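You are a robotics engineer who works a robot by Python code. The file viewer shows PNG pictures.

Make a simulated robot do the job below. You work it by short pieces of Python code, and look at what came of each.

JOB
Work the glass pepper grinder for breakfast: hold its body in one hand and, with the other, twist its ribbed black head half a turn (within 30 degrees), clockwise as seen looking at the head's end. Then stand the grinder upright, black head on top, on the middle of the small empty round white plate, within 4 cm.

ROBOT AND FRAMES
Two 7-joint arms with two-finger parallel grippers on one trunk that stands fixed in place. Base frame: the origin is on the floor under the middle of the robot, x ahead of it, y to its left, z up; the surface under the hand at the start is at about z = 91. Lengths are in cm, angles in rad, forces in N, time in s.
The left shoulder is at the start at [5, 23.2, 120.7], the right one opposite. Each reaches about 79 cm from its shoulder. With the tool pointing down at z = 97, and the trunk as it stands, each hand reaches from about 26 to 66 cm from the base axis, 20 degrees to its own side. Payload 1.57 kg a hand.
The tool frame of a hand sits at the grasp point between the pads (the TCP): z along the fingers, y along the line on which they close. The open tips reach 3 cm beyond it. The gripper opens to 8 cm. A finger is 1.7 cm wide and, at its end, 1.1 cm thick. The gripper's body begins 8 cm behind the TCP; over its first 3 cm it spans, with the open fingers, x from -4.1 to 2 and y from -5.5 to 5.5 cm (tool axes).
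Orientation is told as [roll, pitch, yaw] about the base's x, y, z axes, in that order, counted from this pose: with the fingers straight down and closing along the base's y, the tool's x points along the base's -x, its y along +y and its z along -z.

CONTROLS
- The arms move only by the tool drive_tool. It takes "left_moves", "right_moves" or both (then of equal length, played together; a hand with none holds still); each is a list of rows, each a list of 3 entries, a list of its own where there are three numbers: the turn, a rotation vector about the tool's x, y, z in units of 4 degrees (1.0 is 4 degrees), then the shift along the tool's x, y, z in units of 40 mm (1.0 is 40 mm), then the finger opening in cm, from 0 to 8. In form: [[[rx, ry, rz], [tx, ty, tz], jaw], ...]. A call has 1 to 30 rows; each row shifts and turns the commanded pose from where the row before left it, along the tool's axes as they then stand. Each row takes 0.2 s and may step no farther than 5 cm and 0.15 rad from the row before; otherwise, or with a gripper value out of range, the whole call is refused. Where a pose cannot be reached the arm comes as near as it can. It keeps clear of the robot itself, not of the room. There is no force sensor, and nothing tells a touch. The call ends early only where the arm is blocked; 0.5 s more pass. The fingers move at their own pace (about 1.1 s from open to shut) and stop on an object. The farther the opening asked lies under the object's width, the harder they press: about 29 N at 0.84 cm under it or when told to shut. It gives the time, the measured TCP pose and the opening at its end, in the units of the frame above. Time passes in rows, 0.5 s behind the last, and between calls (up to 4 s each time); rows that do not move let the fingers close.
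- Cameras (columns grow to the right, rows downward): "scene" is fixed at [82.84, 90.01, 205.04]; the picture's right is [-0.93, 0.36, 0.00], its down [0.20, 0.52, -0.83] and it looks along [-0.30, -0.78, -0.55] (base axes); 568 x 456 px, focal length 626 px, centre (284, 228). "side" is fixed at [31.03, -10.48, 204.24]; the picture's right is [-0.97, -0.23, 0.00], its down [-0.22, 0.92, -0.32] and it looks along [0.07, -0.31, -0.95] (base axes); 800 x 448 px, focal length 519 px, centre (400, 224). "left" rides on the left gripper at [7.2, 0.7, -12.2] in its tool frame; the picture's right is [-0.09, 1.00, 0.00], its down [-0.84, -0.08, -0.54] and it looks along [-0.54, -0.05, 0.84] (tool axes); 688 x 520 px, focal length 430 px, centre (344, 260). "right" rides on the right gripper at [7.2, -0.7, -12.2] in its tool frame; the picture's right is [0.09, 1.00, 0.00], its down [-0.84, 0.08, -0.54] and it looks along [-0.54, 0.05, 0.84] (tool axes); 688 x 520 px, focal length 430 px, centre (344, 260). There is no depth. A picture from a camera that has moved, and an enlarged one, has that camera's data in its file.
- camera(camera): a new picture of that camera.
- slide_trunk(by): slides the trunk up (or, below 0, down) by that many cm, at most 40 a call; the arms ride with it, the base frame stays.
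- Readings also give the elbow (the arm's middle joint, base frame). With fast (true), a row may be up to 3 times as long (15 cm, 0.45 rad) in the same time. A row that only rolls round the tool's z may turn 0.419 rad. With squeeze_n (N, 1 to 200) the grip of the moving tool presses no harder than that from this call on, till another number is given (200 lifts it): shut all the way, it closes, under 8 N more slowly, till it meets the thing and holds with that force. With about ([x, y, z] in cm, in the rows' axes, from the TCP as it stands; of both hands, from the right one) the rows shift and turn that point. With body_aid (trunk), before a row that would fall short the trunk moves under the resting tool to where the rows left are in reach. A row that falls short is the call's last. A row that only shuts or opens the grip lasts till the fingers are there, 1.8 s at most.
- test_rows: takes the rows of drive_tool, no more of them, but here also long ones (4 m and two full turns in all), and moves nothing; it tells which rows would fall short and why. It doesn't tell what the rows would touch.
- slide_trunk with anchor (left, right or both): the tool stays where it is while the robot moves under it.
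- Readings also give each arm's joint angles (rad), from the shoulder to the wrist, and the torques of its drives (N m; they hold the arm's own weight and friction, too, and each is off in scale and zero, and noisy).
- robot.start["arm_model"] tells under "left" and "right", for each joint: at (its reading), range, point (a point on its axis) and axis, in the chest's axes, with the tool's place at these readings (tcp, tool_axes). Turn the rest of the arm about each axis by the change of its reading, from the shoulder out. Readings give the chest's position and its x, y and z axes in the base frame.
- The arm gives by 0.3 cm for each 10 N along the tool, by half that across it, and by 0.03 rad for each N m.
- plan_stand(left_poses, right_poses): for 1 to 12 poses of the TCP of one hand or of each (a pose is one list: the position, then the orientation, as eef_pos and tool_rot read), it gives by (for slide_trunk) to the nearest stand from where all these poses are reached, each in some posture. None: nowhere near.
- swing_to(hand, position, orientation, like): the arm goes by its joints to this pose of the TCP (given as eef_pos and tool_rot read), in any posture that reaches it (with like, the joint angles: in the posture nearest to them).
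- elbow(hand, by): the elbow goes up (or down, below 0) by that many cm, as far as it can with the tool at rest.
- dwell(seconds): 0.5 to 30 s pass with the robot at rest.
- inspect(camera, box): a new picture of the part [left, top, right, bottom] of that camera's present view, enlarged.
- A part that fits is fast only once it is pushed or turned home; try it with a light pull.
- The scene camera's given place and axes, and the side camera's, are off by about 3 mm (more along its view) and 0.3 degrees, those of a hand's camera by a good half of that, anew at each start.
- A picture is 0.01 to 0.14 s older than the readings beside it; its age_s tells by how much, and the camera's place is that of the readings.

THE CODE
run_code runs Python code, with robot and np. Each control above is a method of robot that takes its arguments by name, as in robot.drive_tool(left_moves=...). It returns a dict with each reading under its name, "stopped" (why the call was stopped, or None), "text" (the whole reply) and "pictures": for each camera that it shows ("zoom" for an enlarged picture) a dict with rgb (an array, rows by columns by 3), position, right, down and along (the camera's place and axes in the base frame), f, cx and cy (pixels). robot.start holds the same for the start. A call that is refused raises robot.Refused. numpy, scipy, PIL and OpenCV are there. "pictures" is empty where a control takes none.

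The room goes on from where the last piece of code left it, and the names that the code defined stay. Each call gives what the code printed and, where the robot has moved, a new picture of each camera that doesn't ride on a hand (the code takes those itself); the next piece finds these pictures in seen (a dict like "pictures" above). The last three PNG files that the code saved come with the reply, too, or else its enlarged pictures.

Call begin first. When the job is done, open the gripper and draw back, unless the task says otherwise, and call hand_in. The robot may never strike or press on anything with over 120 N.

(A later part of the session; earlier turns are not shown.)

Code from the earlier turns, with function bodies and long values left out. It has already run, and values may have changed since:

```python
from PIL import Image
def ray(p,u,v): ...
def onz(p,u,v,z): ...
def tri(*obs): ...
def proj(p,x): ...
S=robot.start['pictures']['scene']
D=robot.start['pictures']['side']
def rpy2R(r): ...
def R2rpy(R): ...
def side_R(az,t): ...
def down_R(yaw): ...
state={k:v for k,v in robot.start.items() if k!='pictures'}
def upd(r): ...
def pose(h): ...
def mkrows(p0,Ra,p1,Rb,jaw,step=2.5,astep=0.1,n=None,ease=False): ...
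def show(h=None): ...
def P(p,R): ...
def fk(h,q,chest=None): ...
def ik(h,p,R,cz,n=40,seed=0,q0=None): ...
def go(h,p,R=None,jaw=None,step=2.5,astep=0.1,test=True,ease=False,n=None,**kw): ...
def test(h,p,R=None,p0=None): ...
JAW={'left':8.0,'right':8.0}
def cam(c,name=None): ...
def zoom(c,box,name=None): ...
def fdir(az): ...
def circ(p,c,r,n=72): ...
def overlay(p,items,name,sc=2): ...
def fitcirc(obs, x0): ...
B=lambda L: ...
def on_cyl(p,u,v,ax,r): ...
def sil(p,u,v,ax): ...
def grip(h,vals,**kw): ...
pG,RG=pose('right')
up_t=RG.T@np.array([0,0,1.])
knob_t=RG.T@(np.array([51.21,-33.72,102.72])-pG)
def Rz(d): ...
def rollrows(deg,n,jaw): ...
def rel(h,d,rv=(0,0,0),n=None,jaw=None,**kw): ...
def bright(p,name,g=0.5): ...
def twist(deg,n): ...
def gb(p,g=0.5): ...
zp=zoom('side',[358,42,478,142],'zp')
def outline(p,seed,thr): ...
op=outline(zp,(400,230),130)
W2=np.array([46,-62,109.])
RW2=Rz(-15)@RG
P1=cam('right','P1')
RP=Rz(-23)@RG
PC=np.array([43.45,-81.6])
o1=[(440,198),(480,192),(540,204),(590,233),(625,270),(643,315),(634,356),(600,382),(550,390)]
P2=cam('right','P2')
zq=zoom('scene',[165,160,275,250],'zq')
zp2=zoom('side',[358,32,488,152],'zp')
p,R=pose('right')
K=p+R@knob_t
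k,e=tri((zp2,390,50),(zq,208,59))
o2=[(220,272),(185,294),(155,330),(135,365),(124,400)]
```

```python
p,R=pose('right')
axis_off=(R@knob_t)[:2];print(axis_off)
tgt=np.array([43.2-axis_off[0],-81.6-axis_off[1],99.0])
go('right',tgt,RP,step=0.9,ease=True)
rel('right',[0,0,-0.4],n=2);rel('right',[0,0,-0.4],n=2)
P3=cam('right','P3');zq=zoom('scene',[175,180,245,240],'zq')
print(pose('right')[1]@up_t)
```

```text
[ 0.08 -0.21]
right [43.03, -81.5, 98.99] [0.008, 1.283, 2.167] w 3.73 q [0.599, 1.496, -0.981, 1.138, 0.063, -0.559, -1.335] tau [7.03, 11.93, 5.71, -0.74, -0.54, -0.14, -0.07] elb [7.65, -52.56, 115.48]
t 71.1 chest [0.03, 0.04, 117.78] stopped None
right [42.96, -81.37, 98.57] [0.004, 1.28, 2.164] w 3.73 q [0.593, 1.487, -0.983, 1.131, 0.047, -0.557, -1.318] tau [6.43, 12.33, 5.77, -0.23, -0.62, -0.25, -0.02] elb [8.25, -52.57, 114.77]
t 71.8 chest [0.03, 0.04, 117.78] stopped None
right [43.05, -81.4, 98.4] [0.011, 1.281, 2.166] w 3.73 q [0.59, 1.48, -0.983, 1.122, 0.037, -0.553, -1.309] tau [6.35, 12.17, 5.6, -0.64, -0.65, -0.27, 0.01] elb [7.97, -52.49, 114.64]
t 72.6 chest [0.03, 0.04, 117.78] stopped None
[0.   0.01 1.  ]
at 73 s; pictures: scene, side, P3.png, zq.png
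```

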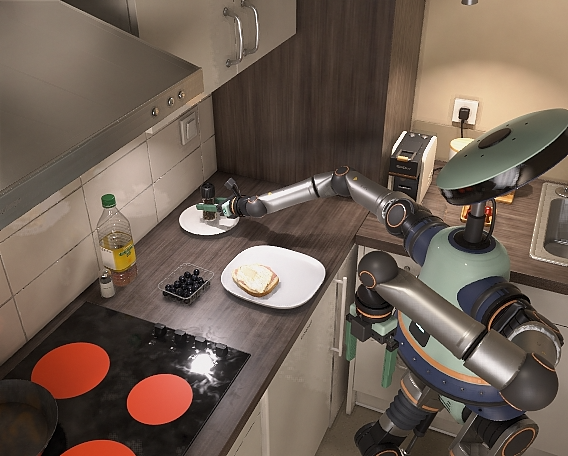

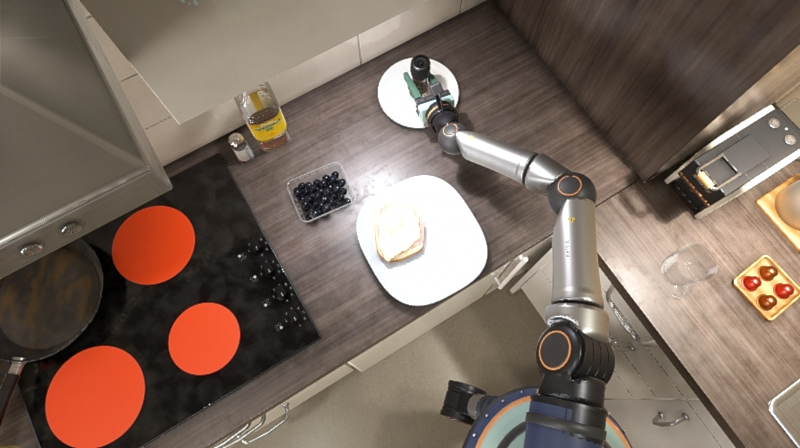

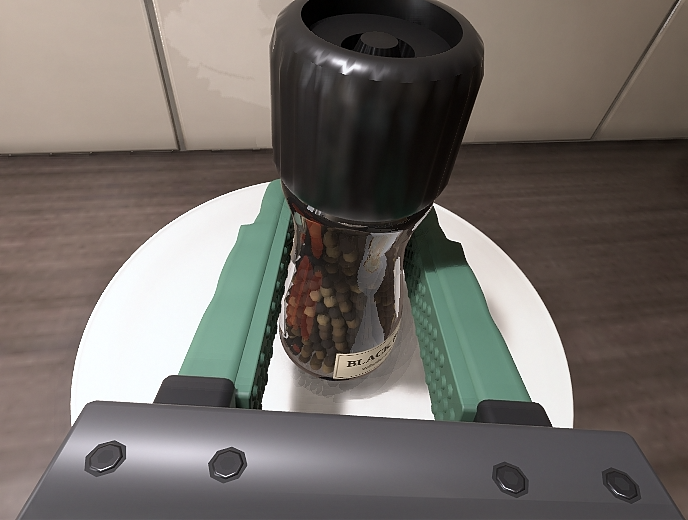

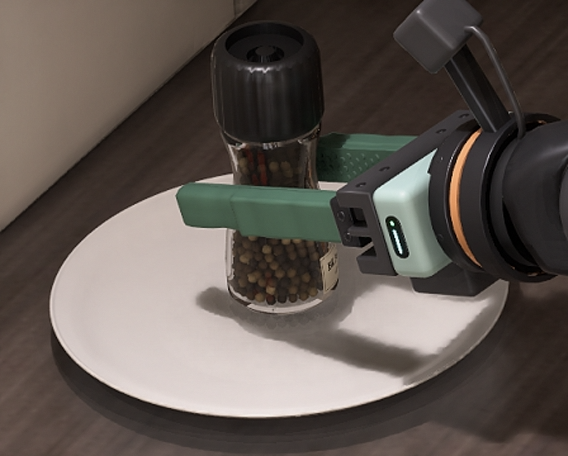

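```python
def Jz(h):
    q=np.array(state[h+'_joint angles']);p0=fk(h,q)[0];J=[]
    for i in range(7):
        d=np.zeros(7);d[i]=1e-4;J.append((fk(h,q+d)[0]-p0)/1e-4/100)
    return np.array(J)
J=Jz('right');print(J[:,2])
W=1/np.array([.45,.45,.35,.35,.09,.09,.07])
tau0=np.array([6.4,12.25,5.68,-0.45,-0.63,-0.26,0.0])
def fz():
    d=np.array(state['right_joint torques'])-tau0;j=J[:,2]*W
    return -(j@(d*W))/(j@j)
def step_down(dz):
    p,R=pose('right')
    upd(robot.drive_tool(right_moves=[[[0,0,0],(R.T@np.array([0,0,-dz])/4).tolist(),JAW['right']]]))
    print(state['right_eef_pos'],state['right_tool_rot'],state['right_joint torques'],'Fz %.1f'%fz())
for i in range(9):
    step_down(0.2)
    if fz()>2.5: break
P4=cam('right','P4');zq=zoom('scene',[175,180,245,240],'zq')
```

```text
[ 0.38  0.48  0.35 -0.09 -0.1  -0.05 -0.  ]
[43.14, -81.29, 98.14] [0.011, 1.281, 2.166] [6.76, 11.92, 5.68, -0.64, -0.64, -0.15, -0.01] Fz 0.1
[43.23, -81.25, 97.85] [0.007, 1.282, 2.165] [6.33, 12.25, 5.58, -0.55, -0.66, -0.27, 0.01] Fz -0.0
[43.19, -81.29, 97.72] [0.007, 1.282, 2.164] [6.36, 12.28, 5.65, -0.54, -0.67, -0.22, -0.02] Fz -0.0
[43.08, -81.3, 97.64] [0.007, 1.278, 2.167] [7.37, 12.44, 5.85, -0.81, -0.52, -0.25, -0.09] Fz -0.3
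[43.23, -81.44, 97.34] [0.009, 1.282, 2.168] [6.33, 12.47, 5.47, -0.66, -0.62, -0.28, -0.02] Fz 0.0
[43.05, -81.41, 97.14] [0.008, 1.282, 2.165] [6.42, 12.4, 5.5, -0.45, -0.63, -0.23, -0.01] Fz 0.1
[43.03, -81.34, 96.95] [0.005, 1.282, 2.164] [5.98, 11.89, 4.99, -0.14, -0.51, -0.29, 0.02] Fz 1.1
[43.03, -81.35, 96.95] [0.0, 1.281, 2.159] [4.5, 10.4, 4.06, -0.49, -0.21, -0.06, -0.02] Fz 4.2
at 77 s; pictures: scene, side, P4.png, zq.png
```

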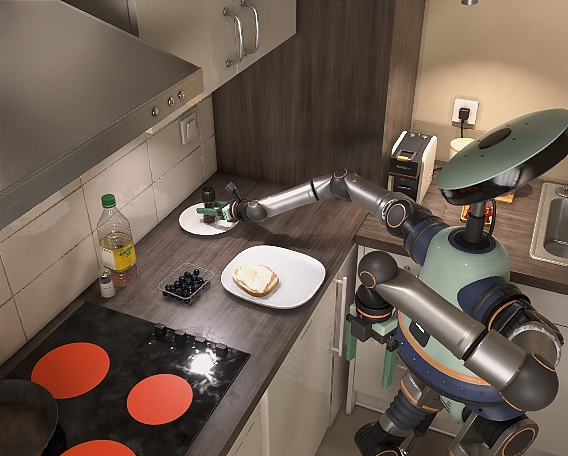

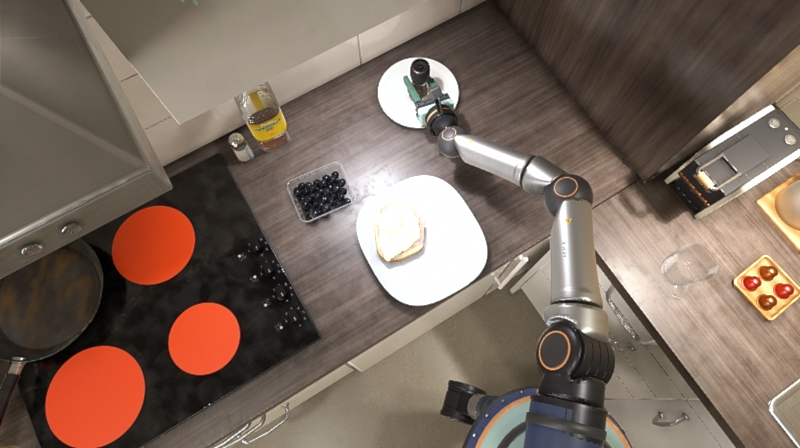

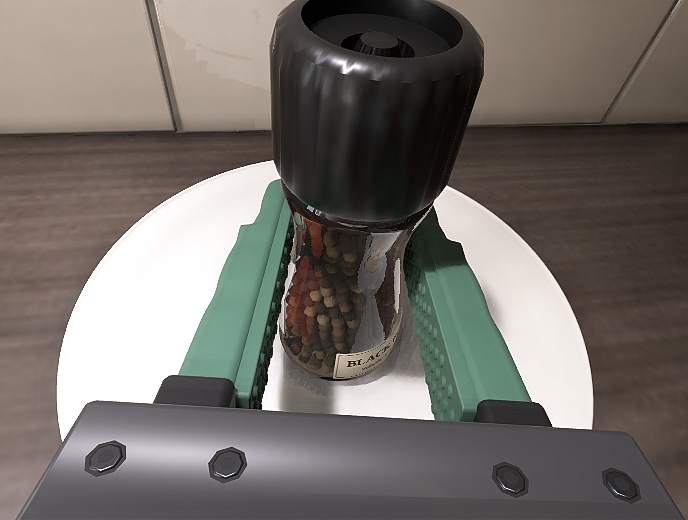

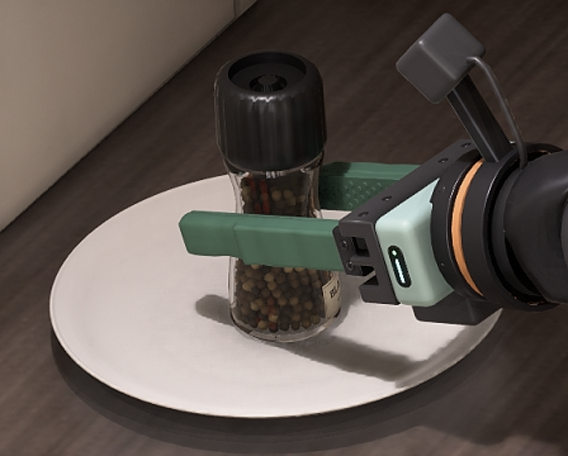

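```python
step_down(-0.1)
grip('right',[2.6,3.1,3.5,3.9,4.3,4.8,5.5,6.5,8,8])
P5=cam('right','P5');zq=zoom('scene',[175,180,245,240],'zq')
```

```text
[43.06, -81.38, 96.94] [0.003, 1.278, 2.164] [5.23, 11.19, 4.35, 0.1, -0.39, 0.01, 0.01] Fz 3.0
right [43.12, -81.34, 96.82] [0.002, 1.278, 2.159] w 7.99 q [0.572, 1.452, -0.984, 1.094, -0.007, -0.546, -1.262] tau [6.17, 12.37, 4.91, -0.21, -0.4, -0.2, -0.03] elb [8.46, -52.58, 114.27]
t 80.9 chest [0.02, 0.06, 117.78] stopped None
at 81 s; pictures: scene, side, P5.png, zq.png
```

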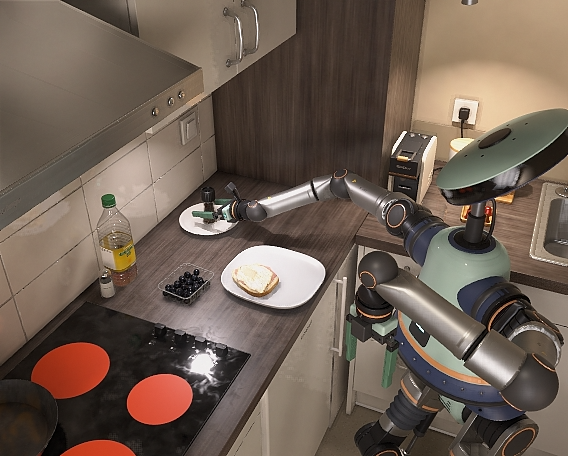

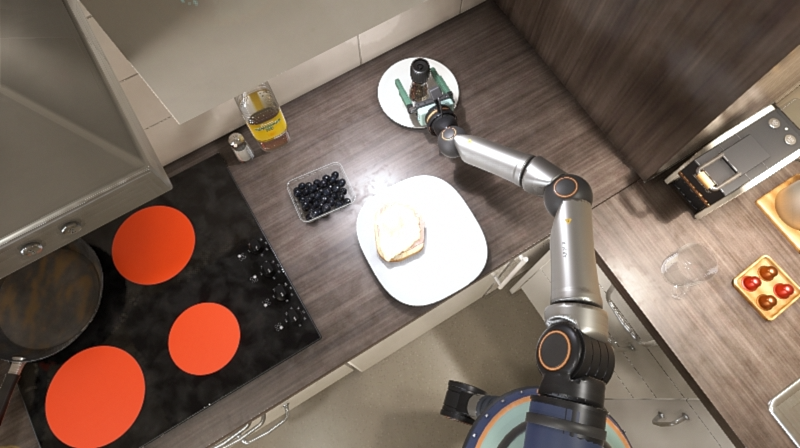

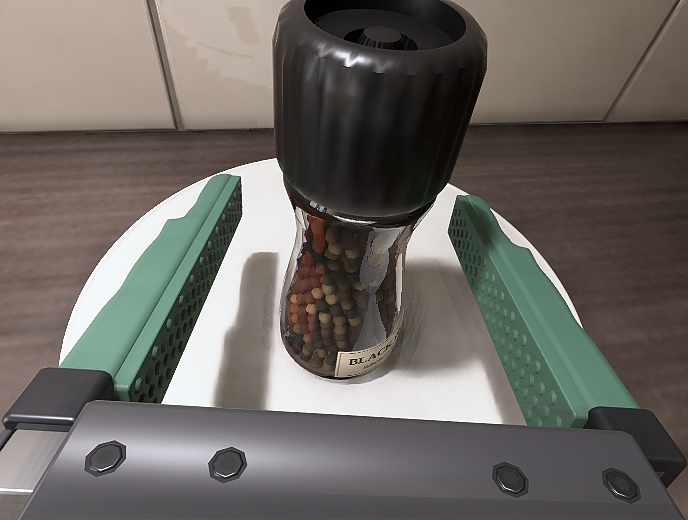

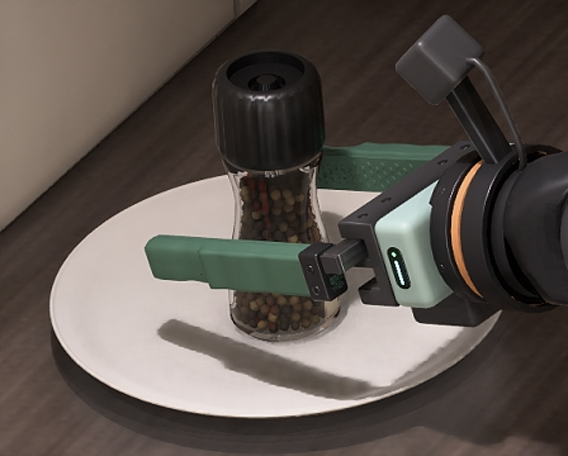

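```python
p,R=pose('right')
go('right',p-9*R[:,2]+[0,0,1],R,step=1.0,ease=True)
P6=cam('right','P6')
p,R=pose('right')
tg=np.array([40,-56,113.])
test('right',tg,Rz(10)@R)
```

```text
right [38.31, -74.24, 100.43] [0.002, 1.278, 2.159] w 7.99 q [0.553, 1.775, -1.133, 1.646, 0.017, -0.815, -1.051] tau [3.94, 10.9, 5.19, -0.75, -0.56, -0.34, 0.02] elb [3.4, -52.43, 121.76]
t 83.2 chest [0.0, -0.04, 117.79] stopped None
every row is in reach
at 83 s; pictures: scene, side, P6.png
```

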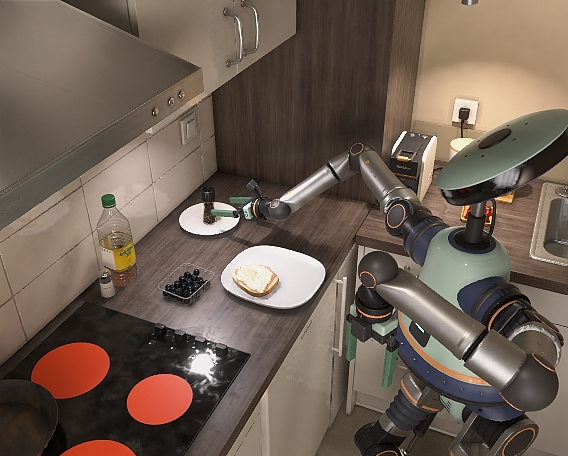

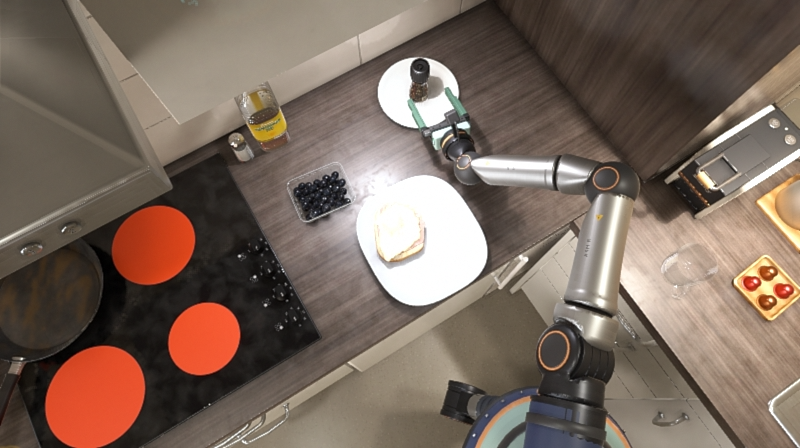

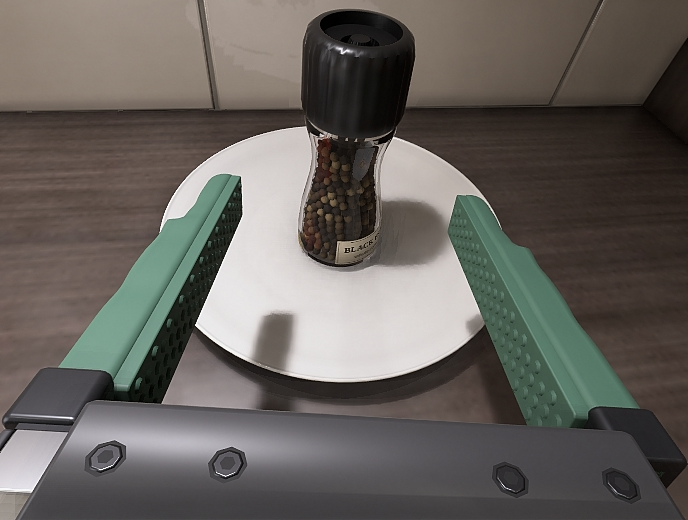

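```python
go('right',[42,-55,114],Rz(12)@R,step=1.8,ease=True)
upd(robot.dwell(seconds=3))
zp3=zoom('side',[358,42,478,142],'zp');zq3=zoom('scene',[165,173,255,243],'zq')
Dn=upd(robot.camera(camera='side'))['pictures']['side'];Sn=upd(robot.camera(camera='scene'))['pictures']['scene']
a=(0.5*Dn['rgb']+0.5*D['rgb']).astype(np.uint8);b=(0.5*Sn['rgb']+0.5*S['rgb']).astype(np.uint8)
Image.fromarray(np.hstack([a,b[:448]])).save('blend.png')
```

```text
right [41.88, -54.95, 114.05] [0.013, 1.276, 2.379] w 7.99 q [0.602, 1.901, -0.665, 2.246, 0.433, -1.196, -1.475] tau [3.73, 7.75, 5.18, -0.86, -0.88, 0.04, 0.02] elb [1.48, -51.28, 125.22]
t 86.6 chest [-0.1, -0.01, 117.52] stopped None
at 90 s; pictures: scene, side, zp.png, zq.png, blend.png
```

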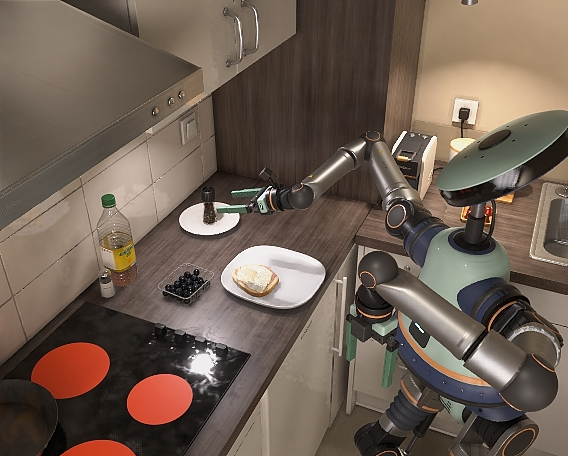

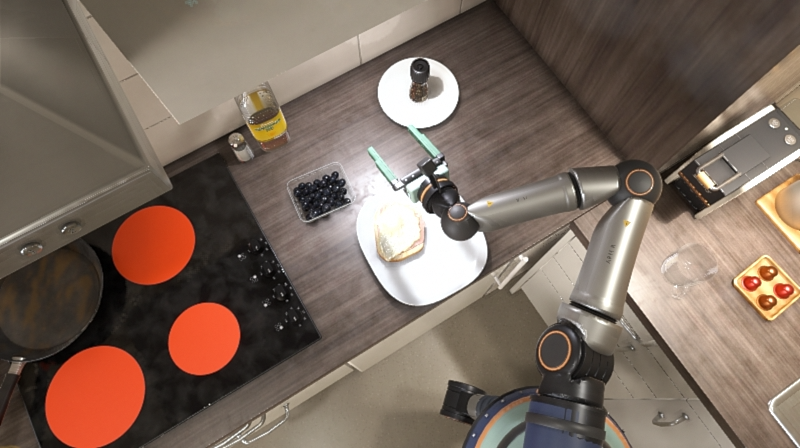

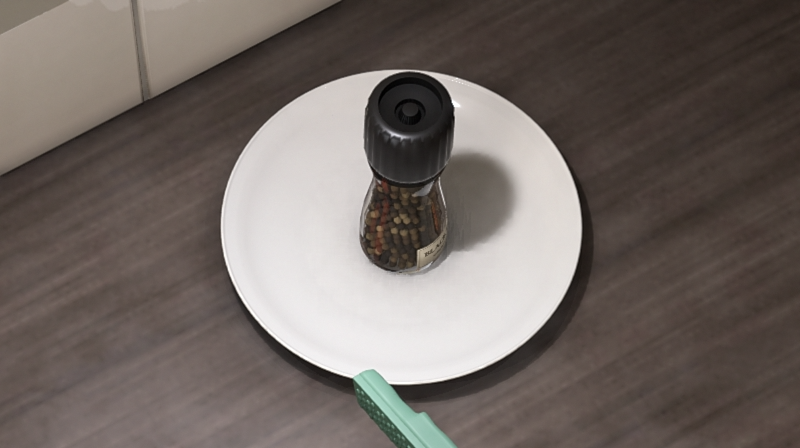

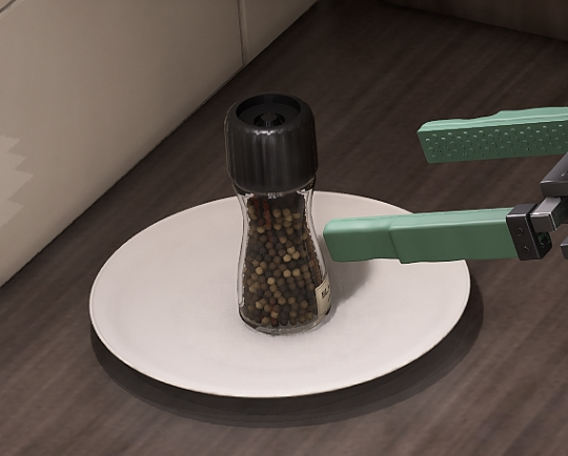

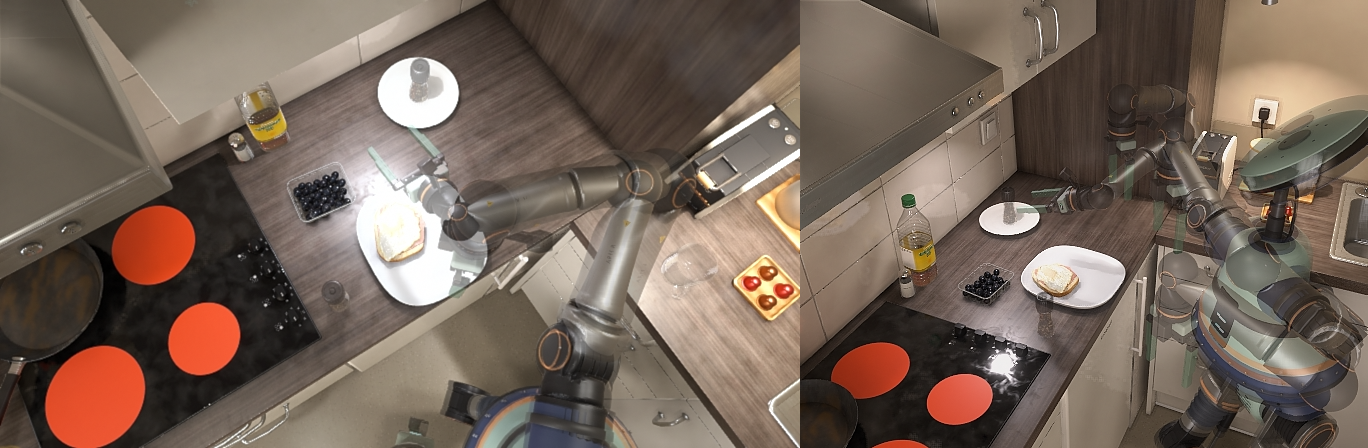

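```python
k,e=tri((zp3,410,108),(zq3,269,118));print(k,e,'offset',np.linalg.norm(k[:2]-[43.37,-80.94]))
print('tcp distance',np.linalg.norm(pose('right')[0]-k))
```

```text
[ 43.28 -81.05 104.35] [0.04, 0.04] offset 0.1484751936900244
tcp distance 27.852043079203693
at 90 s; pictures: none, as the robot has not moved
```

Request:
hand_in()

```text
Handed in.
```

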